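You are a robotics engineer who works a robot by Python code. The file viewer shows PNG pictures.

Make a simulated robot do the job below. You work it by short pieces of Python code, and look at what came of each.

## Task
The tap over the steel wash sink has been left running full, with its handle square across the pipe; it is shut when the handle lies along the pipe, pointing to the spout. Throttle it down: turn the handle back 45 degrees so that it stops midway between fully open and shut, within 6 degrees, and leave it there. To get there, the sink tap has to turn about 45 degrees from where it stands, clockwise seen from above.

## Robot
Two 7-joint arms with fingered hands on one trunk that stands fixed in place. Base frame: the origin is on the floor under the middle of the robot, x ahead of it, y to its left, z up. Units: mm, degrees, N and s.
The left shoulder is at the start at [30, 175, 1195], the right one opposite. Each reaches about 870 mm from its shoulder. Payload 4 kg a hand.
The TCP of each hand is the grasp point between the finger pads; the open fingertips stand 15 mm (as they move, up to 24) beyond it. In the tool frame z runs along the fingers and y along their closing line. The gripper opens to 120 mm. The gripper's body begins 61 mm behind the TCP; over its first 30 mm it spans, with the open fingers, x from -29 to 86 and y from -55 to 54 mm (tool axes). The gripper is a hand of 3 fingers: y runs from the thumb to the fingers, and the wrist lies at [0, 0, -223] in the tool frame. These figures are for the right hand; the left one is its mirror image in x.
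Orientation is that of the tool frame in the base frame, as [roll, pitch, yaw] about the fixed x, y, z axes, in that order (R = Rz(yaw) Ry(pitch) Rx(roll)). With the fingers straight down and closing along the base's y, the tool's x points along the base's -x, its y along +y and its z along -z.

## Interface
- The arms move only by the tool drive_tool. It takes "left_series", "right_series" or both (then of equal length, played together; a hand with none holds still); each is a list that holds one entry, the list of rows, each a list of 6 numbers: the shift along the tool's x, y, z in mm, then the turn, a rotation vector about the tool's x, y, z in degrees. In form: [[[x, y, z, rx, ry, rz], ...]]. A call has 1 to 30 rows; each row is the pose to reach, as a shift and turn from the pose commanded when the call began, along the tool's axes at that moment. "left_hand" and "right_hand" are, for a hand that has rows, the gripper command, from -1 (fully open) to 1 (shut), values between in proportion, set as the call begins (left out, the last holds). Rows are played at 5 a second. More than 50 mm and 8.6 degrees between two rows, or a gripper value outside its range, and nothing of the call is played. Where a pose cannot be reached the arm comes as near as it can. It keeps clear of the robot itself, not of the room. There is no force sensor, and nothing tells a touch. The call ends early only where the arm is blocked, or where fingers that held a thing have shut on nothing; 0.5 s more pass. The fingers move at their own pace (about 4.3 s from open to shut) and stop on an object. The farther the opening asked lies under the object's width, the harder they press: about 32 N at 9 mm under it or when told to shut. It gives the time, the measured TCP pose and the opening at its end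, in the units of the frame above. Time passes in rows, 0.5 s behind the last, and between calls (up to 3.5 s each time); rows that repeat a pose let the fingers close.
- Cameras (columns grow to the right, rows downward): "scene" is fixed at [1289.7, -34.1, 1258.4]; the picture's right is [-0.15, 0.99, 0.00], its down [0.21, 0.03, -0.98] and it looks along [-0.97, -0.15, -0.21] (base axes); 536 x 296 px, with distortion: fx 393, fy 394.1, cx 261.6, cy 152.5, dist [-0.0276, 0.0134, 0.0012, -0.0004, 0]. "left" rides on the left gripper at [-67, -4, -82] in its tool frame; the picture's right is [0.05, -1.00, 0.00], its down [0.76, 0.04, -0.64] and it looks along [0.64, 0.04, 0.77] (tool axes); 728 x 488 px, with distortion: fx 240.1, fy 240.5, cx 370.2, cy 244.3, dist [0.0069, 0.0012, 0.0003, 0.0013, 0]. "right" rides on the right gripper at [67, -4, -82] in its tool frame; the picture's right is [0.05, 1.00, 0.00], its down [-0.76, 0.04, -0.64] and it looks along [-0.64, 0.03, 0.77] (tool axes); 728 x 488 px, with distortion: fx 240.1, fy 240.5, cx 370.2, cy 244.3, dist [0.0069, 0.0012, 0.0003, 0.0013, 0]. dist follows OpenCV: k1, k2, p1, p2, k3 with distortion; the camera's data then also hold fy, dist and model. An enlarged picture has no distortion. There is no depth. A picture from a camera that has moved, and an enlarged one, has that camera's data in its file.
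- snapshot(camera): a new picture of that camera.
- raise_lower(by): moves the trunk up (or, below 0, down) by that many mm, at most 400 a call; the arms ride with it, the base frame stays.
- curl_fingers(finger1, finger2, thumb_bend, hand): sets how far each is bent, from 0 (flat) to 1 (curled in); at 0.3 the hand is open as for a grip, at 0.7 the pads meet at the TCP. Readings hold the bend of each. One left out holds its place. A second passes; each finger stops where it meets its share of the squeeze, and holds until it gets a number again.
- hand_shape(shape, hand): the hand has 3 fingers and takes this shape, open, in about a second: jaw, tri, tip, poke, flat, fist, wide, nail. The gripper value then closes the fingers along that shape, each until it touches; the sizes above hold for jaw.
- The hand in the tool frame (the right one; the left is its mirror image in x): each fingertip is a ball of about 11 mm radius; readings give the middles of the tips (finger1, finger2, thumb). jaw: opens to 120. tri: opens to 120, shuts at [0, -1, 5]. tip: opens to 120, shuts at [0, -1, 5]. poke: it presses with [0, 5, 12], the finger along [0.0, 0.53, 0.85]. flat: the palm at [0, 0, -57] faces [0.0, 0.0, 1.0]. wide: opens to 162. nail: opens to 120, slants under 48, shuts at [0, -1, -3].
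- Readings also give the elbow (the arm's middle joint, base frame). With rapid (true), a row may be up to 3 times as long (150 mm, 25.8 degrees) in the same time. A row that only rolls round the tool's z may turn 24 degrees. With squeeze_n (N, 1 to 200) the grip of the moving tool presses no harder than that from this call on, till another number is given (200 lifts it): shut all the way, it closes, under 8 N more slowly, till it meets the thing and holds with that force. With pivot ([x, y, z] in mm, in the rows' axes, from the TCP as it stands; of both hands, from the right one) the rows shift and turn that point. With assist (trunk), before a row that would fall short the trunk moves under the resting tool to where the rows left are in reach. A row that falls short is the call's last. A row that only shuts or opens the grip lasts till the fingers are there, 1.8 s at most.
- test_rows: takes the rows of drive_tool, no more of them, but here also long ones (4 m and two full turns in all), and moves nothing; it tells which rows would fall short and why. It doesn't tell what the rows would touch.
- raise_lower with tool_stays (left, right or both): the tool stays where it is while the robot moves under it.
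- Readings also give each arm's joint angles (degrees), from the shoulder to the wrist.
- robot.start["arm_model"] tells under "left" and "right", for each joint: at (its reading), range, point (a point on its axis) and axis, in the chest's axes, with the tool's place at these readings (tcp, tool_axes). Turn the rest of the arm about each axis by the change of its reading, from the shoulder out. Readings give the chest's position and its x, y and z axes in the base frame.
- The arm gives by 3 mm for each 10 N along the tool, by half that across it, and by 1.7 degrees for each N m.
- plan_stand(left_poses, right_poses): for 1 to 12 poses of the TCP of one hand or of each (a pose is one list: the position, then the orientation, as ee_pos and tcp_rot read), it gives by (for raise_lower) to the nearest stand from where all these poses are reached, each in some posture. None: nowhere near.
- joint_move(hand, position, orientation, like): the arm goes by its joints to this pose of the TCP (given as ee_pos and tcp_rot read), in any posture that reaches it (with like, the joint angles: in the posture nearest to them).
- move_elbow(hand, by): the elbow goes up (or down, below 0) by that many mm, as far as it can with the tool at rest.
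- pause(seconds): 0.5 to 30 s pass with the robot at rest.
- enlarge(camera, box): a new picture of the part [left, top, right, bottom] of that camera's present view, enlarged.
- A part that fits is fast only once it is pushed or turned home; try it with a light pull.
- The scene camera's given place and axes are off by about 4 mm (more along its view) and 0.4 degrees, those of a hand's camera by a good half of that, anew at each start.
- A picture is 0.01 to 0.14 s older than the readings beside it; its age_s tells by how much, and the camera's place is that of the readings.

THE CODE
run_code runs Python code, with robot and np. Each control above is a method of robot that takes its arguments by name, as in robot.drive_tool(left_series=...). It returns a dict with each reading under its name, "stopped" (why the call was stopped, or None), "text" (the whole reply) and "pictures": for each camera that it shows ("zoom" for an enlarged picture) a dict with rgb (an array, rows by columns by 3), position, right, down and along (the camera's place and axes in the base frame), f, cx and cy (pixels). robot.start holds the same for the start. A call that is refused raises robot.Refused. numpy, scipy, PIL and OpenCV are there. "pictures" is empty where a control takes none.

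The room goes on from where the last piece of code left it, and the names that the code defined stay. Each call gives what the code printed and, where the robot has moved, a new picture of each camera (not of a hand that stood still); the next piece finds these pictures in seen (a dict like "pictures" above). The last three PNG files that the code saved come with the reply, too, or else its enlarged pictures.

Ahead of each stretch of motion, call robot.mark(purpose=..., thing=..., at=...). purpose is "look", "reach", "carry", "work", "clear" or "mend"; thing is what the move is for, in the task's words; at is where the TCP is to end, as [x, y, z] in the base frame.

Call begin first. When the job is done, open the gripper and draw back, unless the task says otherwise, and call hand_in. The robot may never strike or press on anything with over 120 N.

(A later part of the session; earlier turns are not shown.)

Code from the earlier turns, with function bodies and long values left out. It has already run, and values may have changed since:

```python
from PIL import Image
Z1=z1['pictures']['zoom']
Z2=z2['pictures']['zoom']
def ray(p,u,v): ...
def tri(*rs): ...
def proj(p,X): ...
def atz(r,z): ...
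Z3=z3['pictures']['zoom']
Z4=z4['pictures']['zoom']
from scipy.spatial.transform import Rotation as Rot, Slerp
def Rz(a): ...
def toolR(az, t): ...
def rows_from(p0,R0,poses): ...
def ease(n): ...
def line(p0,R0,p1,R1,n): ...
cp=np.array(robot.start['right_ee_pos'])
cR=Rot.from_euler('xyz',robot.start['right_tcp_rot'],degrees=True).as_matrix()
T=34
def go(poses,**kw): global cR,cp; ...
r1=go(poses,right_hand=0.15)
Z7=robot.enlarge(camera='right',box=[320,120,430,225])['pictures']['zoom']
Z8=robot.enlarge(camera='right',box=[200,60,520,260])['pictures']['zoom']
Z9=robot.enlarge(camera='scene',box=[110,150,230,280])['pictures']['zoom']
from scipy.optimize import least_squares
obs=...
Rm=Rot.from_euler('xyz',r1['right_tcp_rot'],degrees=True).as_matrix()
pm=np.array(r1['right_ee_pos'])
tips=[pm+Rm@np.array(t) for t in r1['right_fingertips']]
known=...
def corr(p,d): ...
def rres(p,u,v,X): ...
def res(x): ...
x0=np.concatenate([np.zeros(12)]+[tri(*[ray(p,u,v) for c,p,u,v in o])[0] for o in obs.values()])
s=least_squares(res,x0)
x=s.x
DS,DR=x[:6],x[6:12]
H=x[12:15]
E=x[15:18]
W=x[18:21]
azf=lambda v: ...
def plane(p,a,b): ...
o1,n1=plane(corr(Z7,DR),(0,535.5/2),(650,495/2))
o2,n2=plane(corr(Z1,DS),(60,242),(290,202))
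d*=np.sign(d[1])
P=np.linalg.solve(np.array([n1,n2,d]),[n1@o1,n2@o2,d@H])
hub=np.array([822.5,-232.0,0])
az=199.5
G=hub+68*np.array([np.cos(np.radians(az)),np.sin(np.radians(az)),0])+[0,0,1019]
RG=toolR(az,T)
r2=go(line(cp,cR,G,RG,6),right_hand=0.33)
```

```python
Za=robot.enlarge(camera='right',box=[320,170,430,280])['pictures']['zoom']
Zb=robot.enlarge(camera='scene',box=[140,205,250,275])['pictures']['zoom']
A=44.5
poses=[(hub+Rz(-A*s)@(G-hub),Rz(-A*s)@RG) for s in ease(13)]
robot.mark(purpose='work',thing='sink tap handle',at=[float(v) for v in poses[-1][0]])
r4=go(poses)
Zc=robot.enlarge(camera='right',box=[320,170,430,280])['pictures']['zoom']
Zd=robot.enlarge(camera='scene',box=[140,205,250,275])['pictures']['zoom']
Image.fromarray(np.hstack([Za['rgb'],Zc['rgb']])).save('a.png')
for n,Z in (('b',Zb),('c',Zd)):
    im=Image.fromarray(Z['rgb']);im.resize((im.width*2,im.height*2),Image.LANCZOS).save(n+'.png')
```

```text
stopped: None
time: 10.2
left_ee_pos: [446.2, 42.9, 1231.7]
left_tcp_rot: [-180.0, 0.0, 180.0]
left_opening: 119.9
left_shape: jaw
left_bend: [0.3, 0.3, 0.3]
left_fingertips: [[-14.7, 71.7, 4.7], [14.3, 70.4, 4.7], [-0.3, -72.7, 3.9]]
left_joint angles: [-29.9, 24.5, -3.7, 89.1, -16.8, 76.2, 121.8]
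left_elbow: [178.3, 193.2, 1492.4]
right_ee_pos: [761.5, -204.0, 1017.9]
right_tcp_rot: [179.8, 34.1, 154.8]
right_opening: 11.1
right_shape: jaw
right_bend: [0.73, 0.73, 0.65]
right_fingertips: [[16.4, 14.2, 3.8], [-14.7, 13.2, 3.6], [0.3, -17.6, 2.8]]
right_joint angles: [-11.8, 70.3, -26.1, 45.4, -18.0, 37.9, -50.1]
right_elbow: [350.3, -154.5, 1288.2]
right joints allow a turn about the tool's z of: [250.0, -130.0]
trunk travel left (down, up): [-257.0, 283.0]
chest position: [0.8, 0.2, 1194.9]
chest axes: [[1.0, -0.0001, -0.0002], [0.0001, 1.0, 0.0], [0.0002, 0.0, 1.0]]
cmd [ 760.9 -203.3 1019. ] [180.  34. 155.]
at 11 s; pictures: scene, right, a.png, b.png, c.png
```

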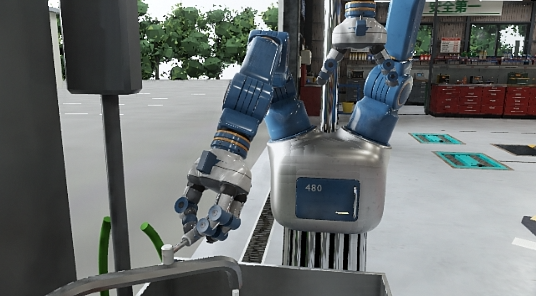

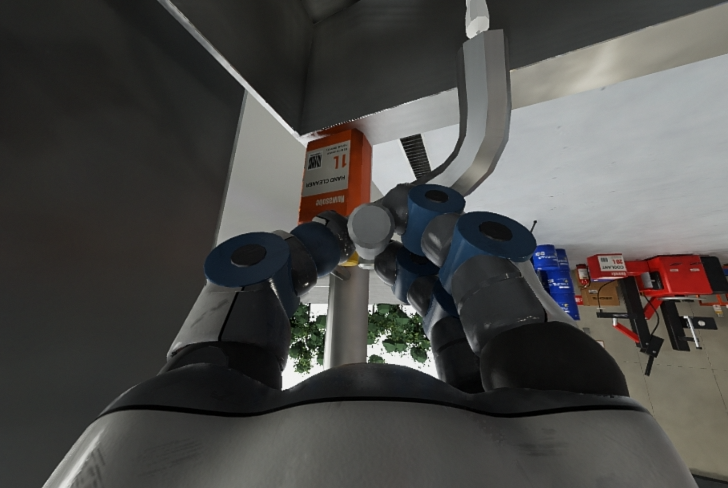

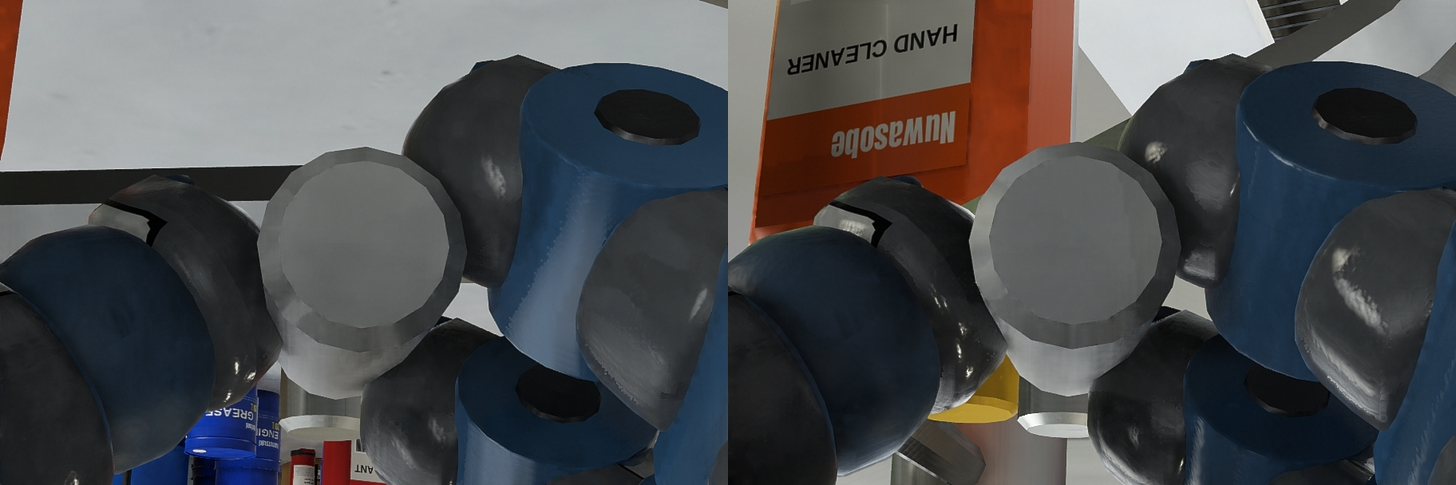

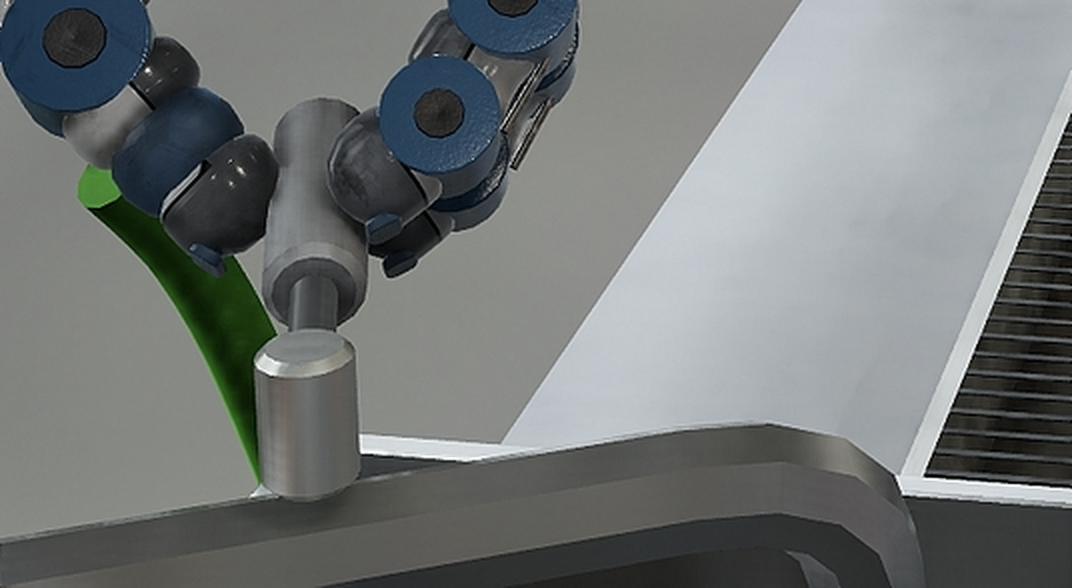

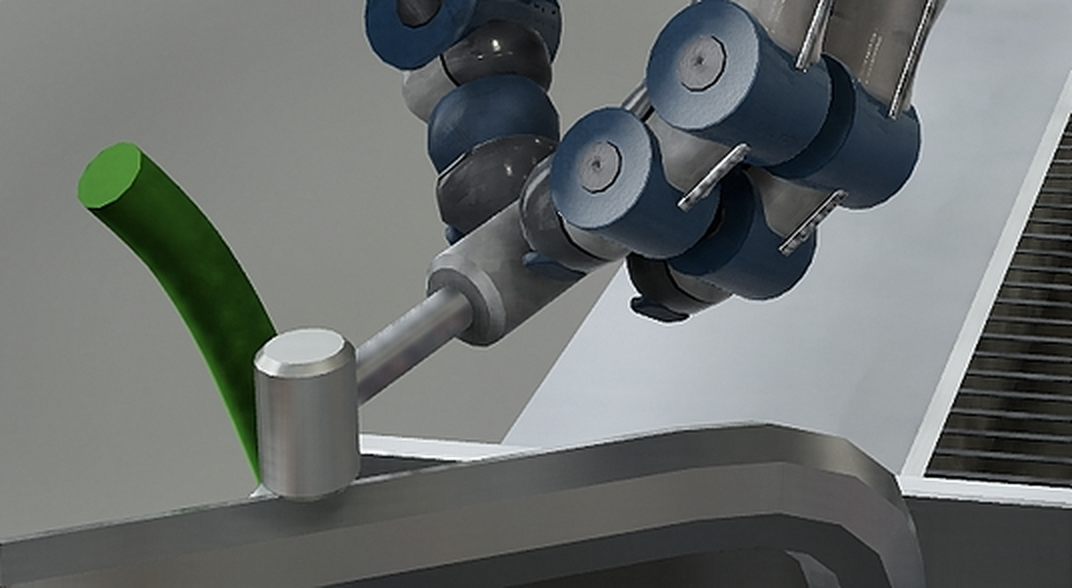

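```python
def on_circle(p,u,v,r,Hc):
    f=lambda x: proj(p,np.array([Hc[0]+r*np.cos(np.radians(x[0])),Hc[1]+r*np.sin(np.radians(x[0])),x[1]]))-[u,v]
    return least_squares(f,[175,1015]).x
Hh=tri(ray(corr(Z7,DR),330,426.5),ray(corr(Za,DR),322,428),ray(corr(Zc,DR),1061-728,425))
print('hub, hand camera only',Hh)
a0=on_circle(corr(Z7,DR),367,120,89.5,Hh[0]);a1=on_circle(corr(Za,DR),364,244,89.5,Hh[0]);a2=on_circle(corr(Zc,DR),1076-728,240,89.5,Hh[0])
print('hand cam',a0,a1,a2,a0[0]-a2[0])
Hs=atz(ray(corr(Zd,DS),303/2,347/2),H[2]);print(Hs)
for r in (33,34.5,36):
    b0=on_circle(corr(Z3,DS),521/2,275/2,r,Hs);b2=on_circle(corr(Zd,DS),457/2,306/2,r,Hs);print('scene',r,b0,b2,b0[0]-b2[0])
```

```text
hub, hand camera only (array([ 824.9, -232. , 1017.6]), [0.7, 0.6, 0.2])
hand cam [ 199.1 1017.7] [ 199.2 1018.4] [ 156.3 1018.1] 42.77840061734503
[ 824.7 -231.4 1018.2]
scene 33 [ 199.  1012.2] [ 152. 1013.] 47.01866803339885
scene 34.5 [ 199.2 1011.5] [ 154.7 1012. ] 44.46250796818322
scene 36 [ 199.4 1010.9] [ 157.1 1011. ] 42.23036877998541
at 11 s; pictures: none, as the robot has not moved
```

```python
p0=cp.copy();R1=cR.copy();P1=np.array([675.,-205,1140])
robot.mark(purpose='clear',thing='sink tap handle',at=[float(v) for v in P1])
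r5=go([(p0,R1)],right_hand=0.4)
if r5['right_opening']>28:
    C=p0+np.array([-12,5,80])
    poses=[((1-s)**2*p0+2*s*(1-s)*C+s*s*P1,R1) for s in ease(9)]
    r6=go(poses,right_hand=-1.0)
Ze=robot.enlarge(camera='scene',box=[140,205,250,275])['pictures']['zoom']
sn=robot.snapshot(camera='right')['pictures']['right']
c=proj(sn,[785,-214,1015]);print(c)
Zf=robot.enlarge(camera='right',box=[int(c[0]-75),int(c[1]-55),int(c[0]+75),int(c[1]+45)])['pictures']['zoom']
for n,Z in (('b',Ze),('c',Zf)):
    im=Image.fromarray(Z['rgb']);im.resize((im.width*2,im.height*2),Image.LANCZOS).save(n+'.png')
```

```text
stopped: None
time: 12.7
left_ee_pos: [446.5, 43.0, 1231.6]
left_tcp_rot: [-180.0, 0.0, 180.0]
left_opening: 119.9
left_shape: jaw
left_bend: [0.3, 0.3, 0.3]
left_fingertips: [[-14.7, 71.7, 4.7], [14.3, 70.4, 4.7], [-0.3, -72.7, 3.9]]
left_joint angles: [-29.9, 24.5, -3.7, 89.1, -16.8, 76.2, 121.8]
left_elbow: [178.3, 193.2, 1492.4]
right_ee_pos: [761.9, -204.0, 1017.6]
right_tcp_rot: [179.9, 34.0, 155.0]
right_opening: 35.9
right_shape: jaw
right_bend: [0.58, 0.58, 0.58]
right_fingertips: [[16.1, 28.1, 4.9], [-15.6, 27.5, 5.2], [-0.1, -29.9, 3.2]]
right_joint angles: [-11.7, 70.4, -26.1, 45.2, -18.0, 38.1, -50.2]
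right_elbow: [350.3, -154.5, 1288.2]
right joints allow a turn about the tool's z of: [250.0, -130.0]
trunk travel left (down, up): [-257.0, 283.0]
chest position: [1.1, 0.2, 1194.9]
chest axes: [[1.0, 0.0, -0.0005], [0.0, 1.0, 0.0], [0.0005, 0.0, 1.0]]
cmd [ 760.9 -203.3 1019. ] [180.  34. 155.]
stopped: None
time: 15.0
left_ee_pos: [446.5, 42.9, 1231.5]
left_tcp_rot: [-180.0, 0.0, 180.0]
left_opening: 119.9
left_shape: jaw
left_bend: [0.3, 0.3, 0.3]
left_fingertips: [[-14.7, 71.7, 4.7], [14.3, 70.4, 4.7], [-0.3, -72.7, 3.9]]
left_joint angles: [-29.9, 24.5, -3.7, 89.2, -16.9, 76.1, 121.8]
left_elbow: [178.3, 196.6, 1495.5]
right_ee_pos: [675.3, -202.8, 1140.1]
right_tcp_rot: [179.9, 34.0, 155.0]
right_opening: 119.0
right_shape: jaw
right_bend: [0.3, 0.3, 0.27]
right_fingertips: [[16.0, 70.0, 5.8], [-15.4, 69.7, 5.0], [0.3, -72.0, 3.0]]
right_joint angles: [-26.9, 45.6, -33.9, 76.5, -20.6, 34.7, -48.4]
right_elbow: [269.4, -154.1, 1428.3]
right joints allow a turn about the tool's z of: [270.0, -140.0]
trunk travel left (down, up): [-257.0, 283.0]
chest position: [1.0, -0.1, 1196.6]
chest axes: [[1.0, 0.0, -0.0005], [0.0, 1.0, 0.0], [0.0005, 0.0, 1.0]]
cmd [ 675. -205. 1140.] [180.  34. 155.]
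[408.5 151.7]
at 15 s; pictures: scene, right, b.png, c.png
```

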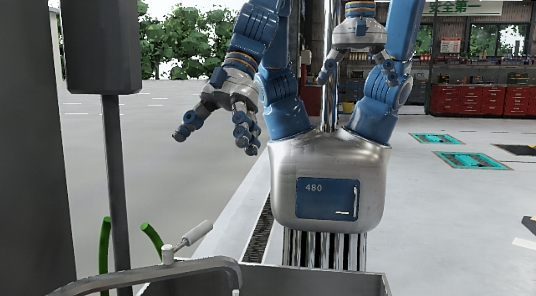

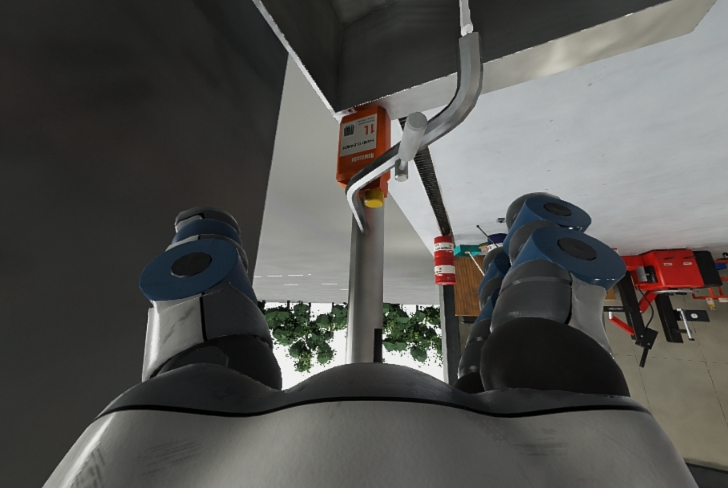

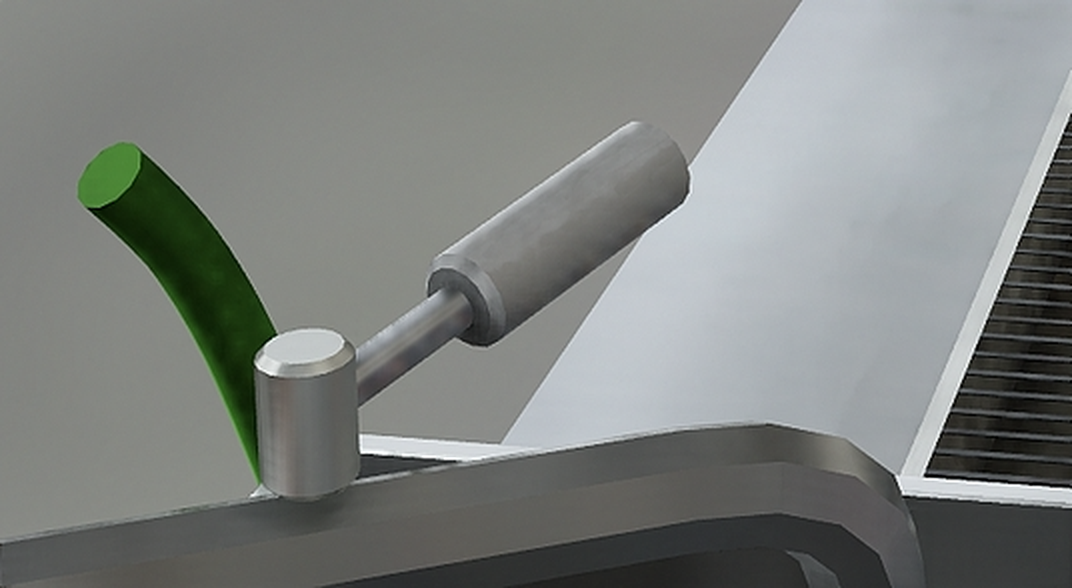

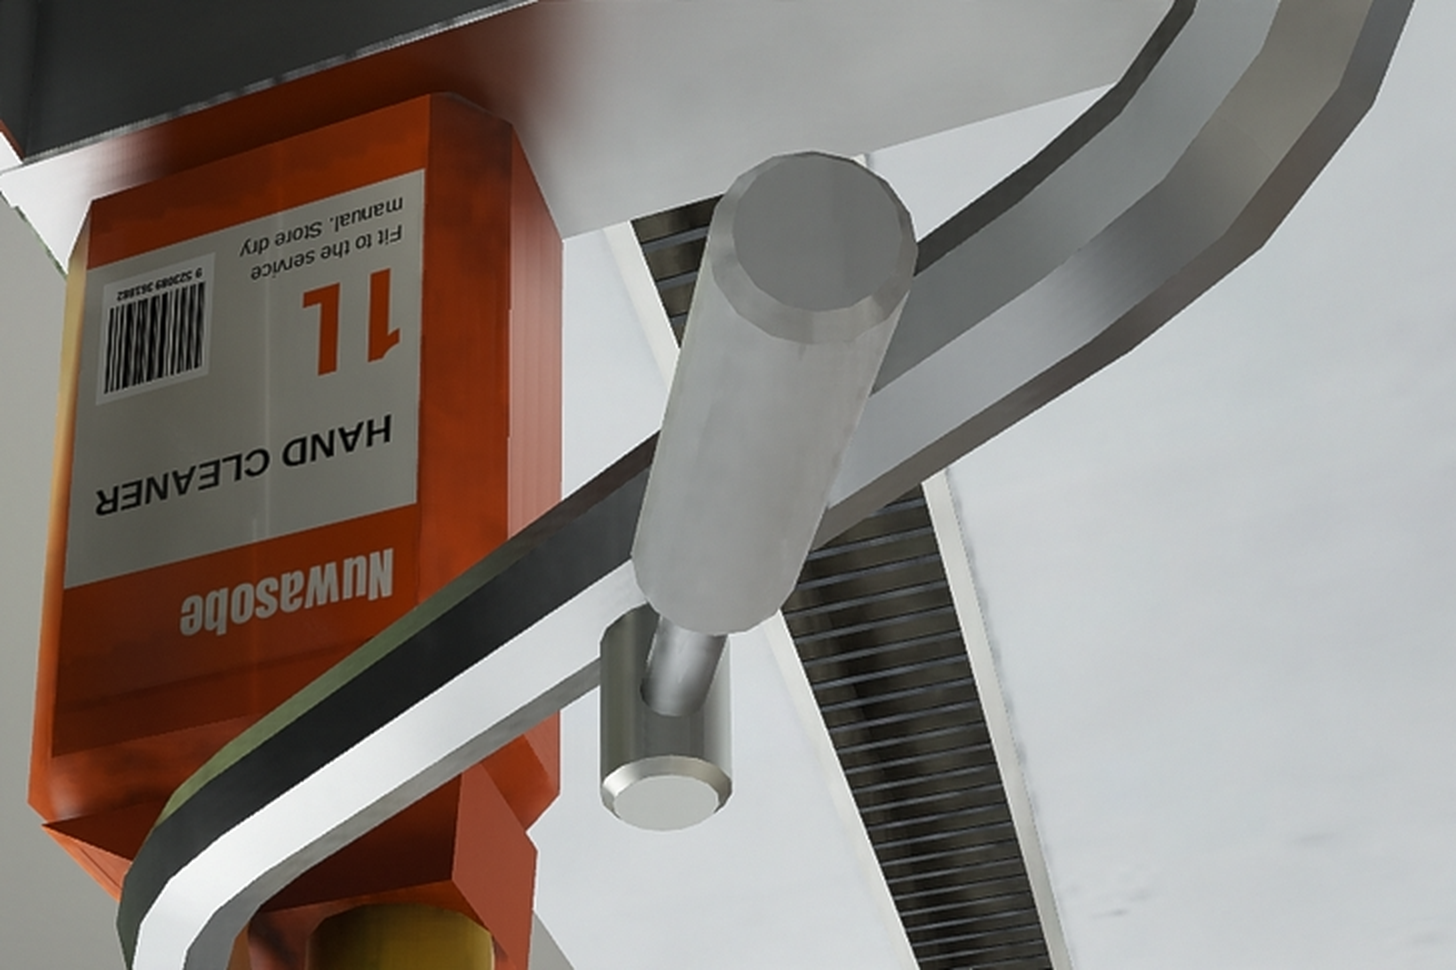

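```python
Hf=atz(ray(corr(Zf,DR),666/2,803/2),1017.8);Ef=atz(ray(corr(Zf,DR),814/2,231/2),1017.8)
print(Hf,Ef,np.linalg.norm(Ef-Hf),azf(Ef-Hf),199.2-azf(Ef-Hf))
print(on_circle(corr(Ze,DS),653/2,165/2,87.5,Hs))
print(tri(ray(corr(Zf,DR),814/2,231/2),ray(corr(Ze,DS),660/2,160/2)))
```

```text
[ 826.9 -233.  1017.8] [ 742.6 -196.9 1017.8] 91.64731208551883 156.823616500093 42.37638349990698
[ 156.2 1018.8]
(array([ 741.4, -196.2, 1018.7]), [0.5, 0.5])
at 15 s; pictures: none, as the robot has not moved
```

Request:
hand_in()

```text
Handed in.
```

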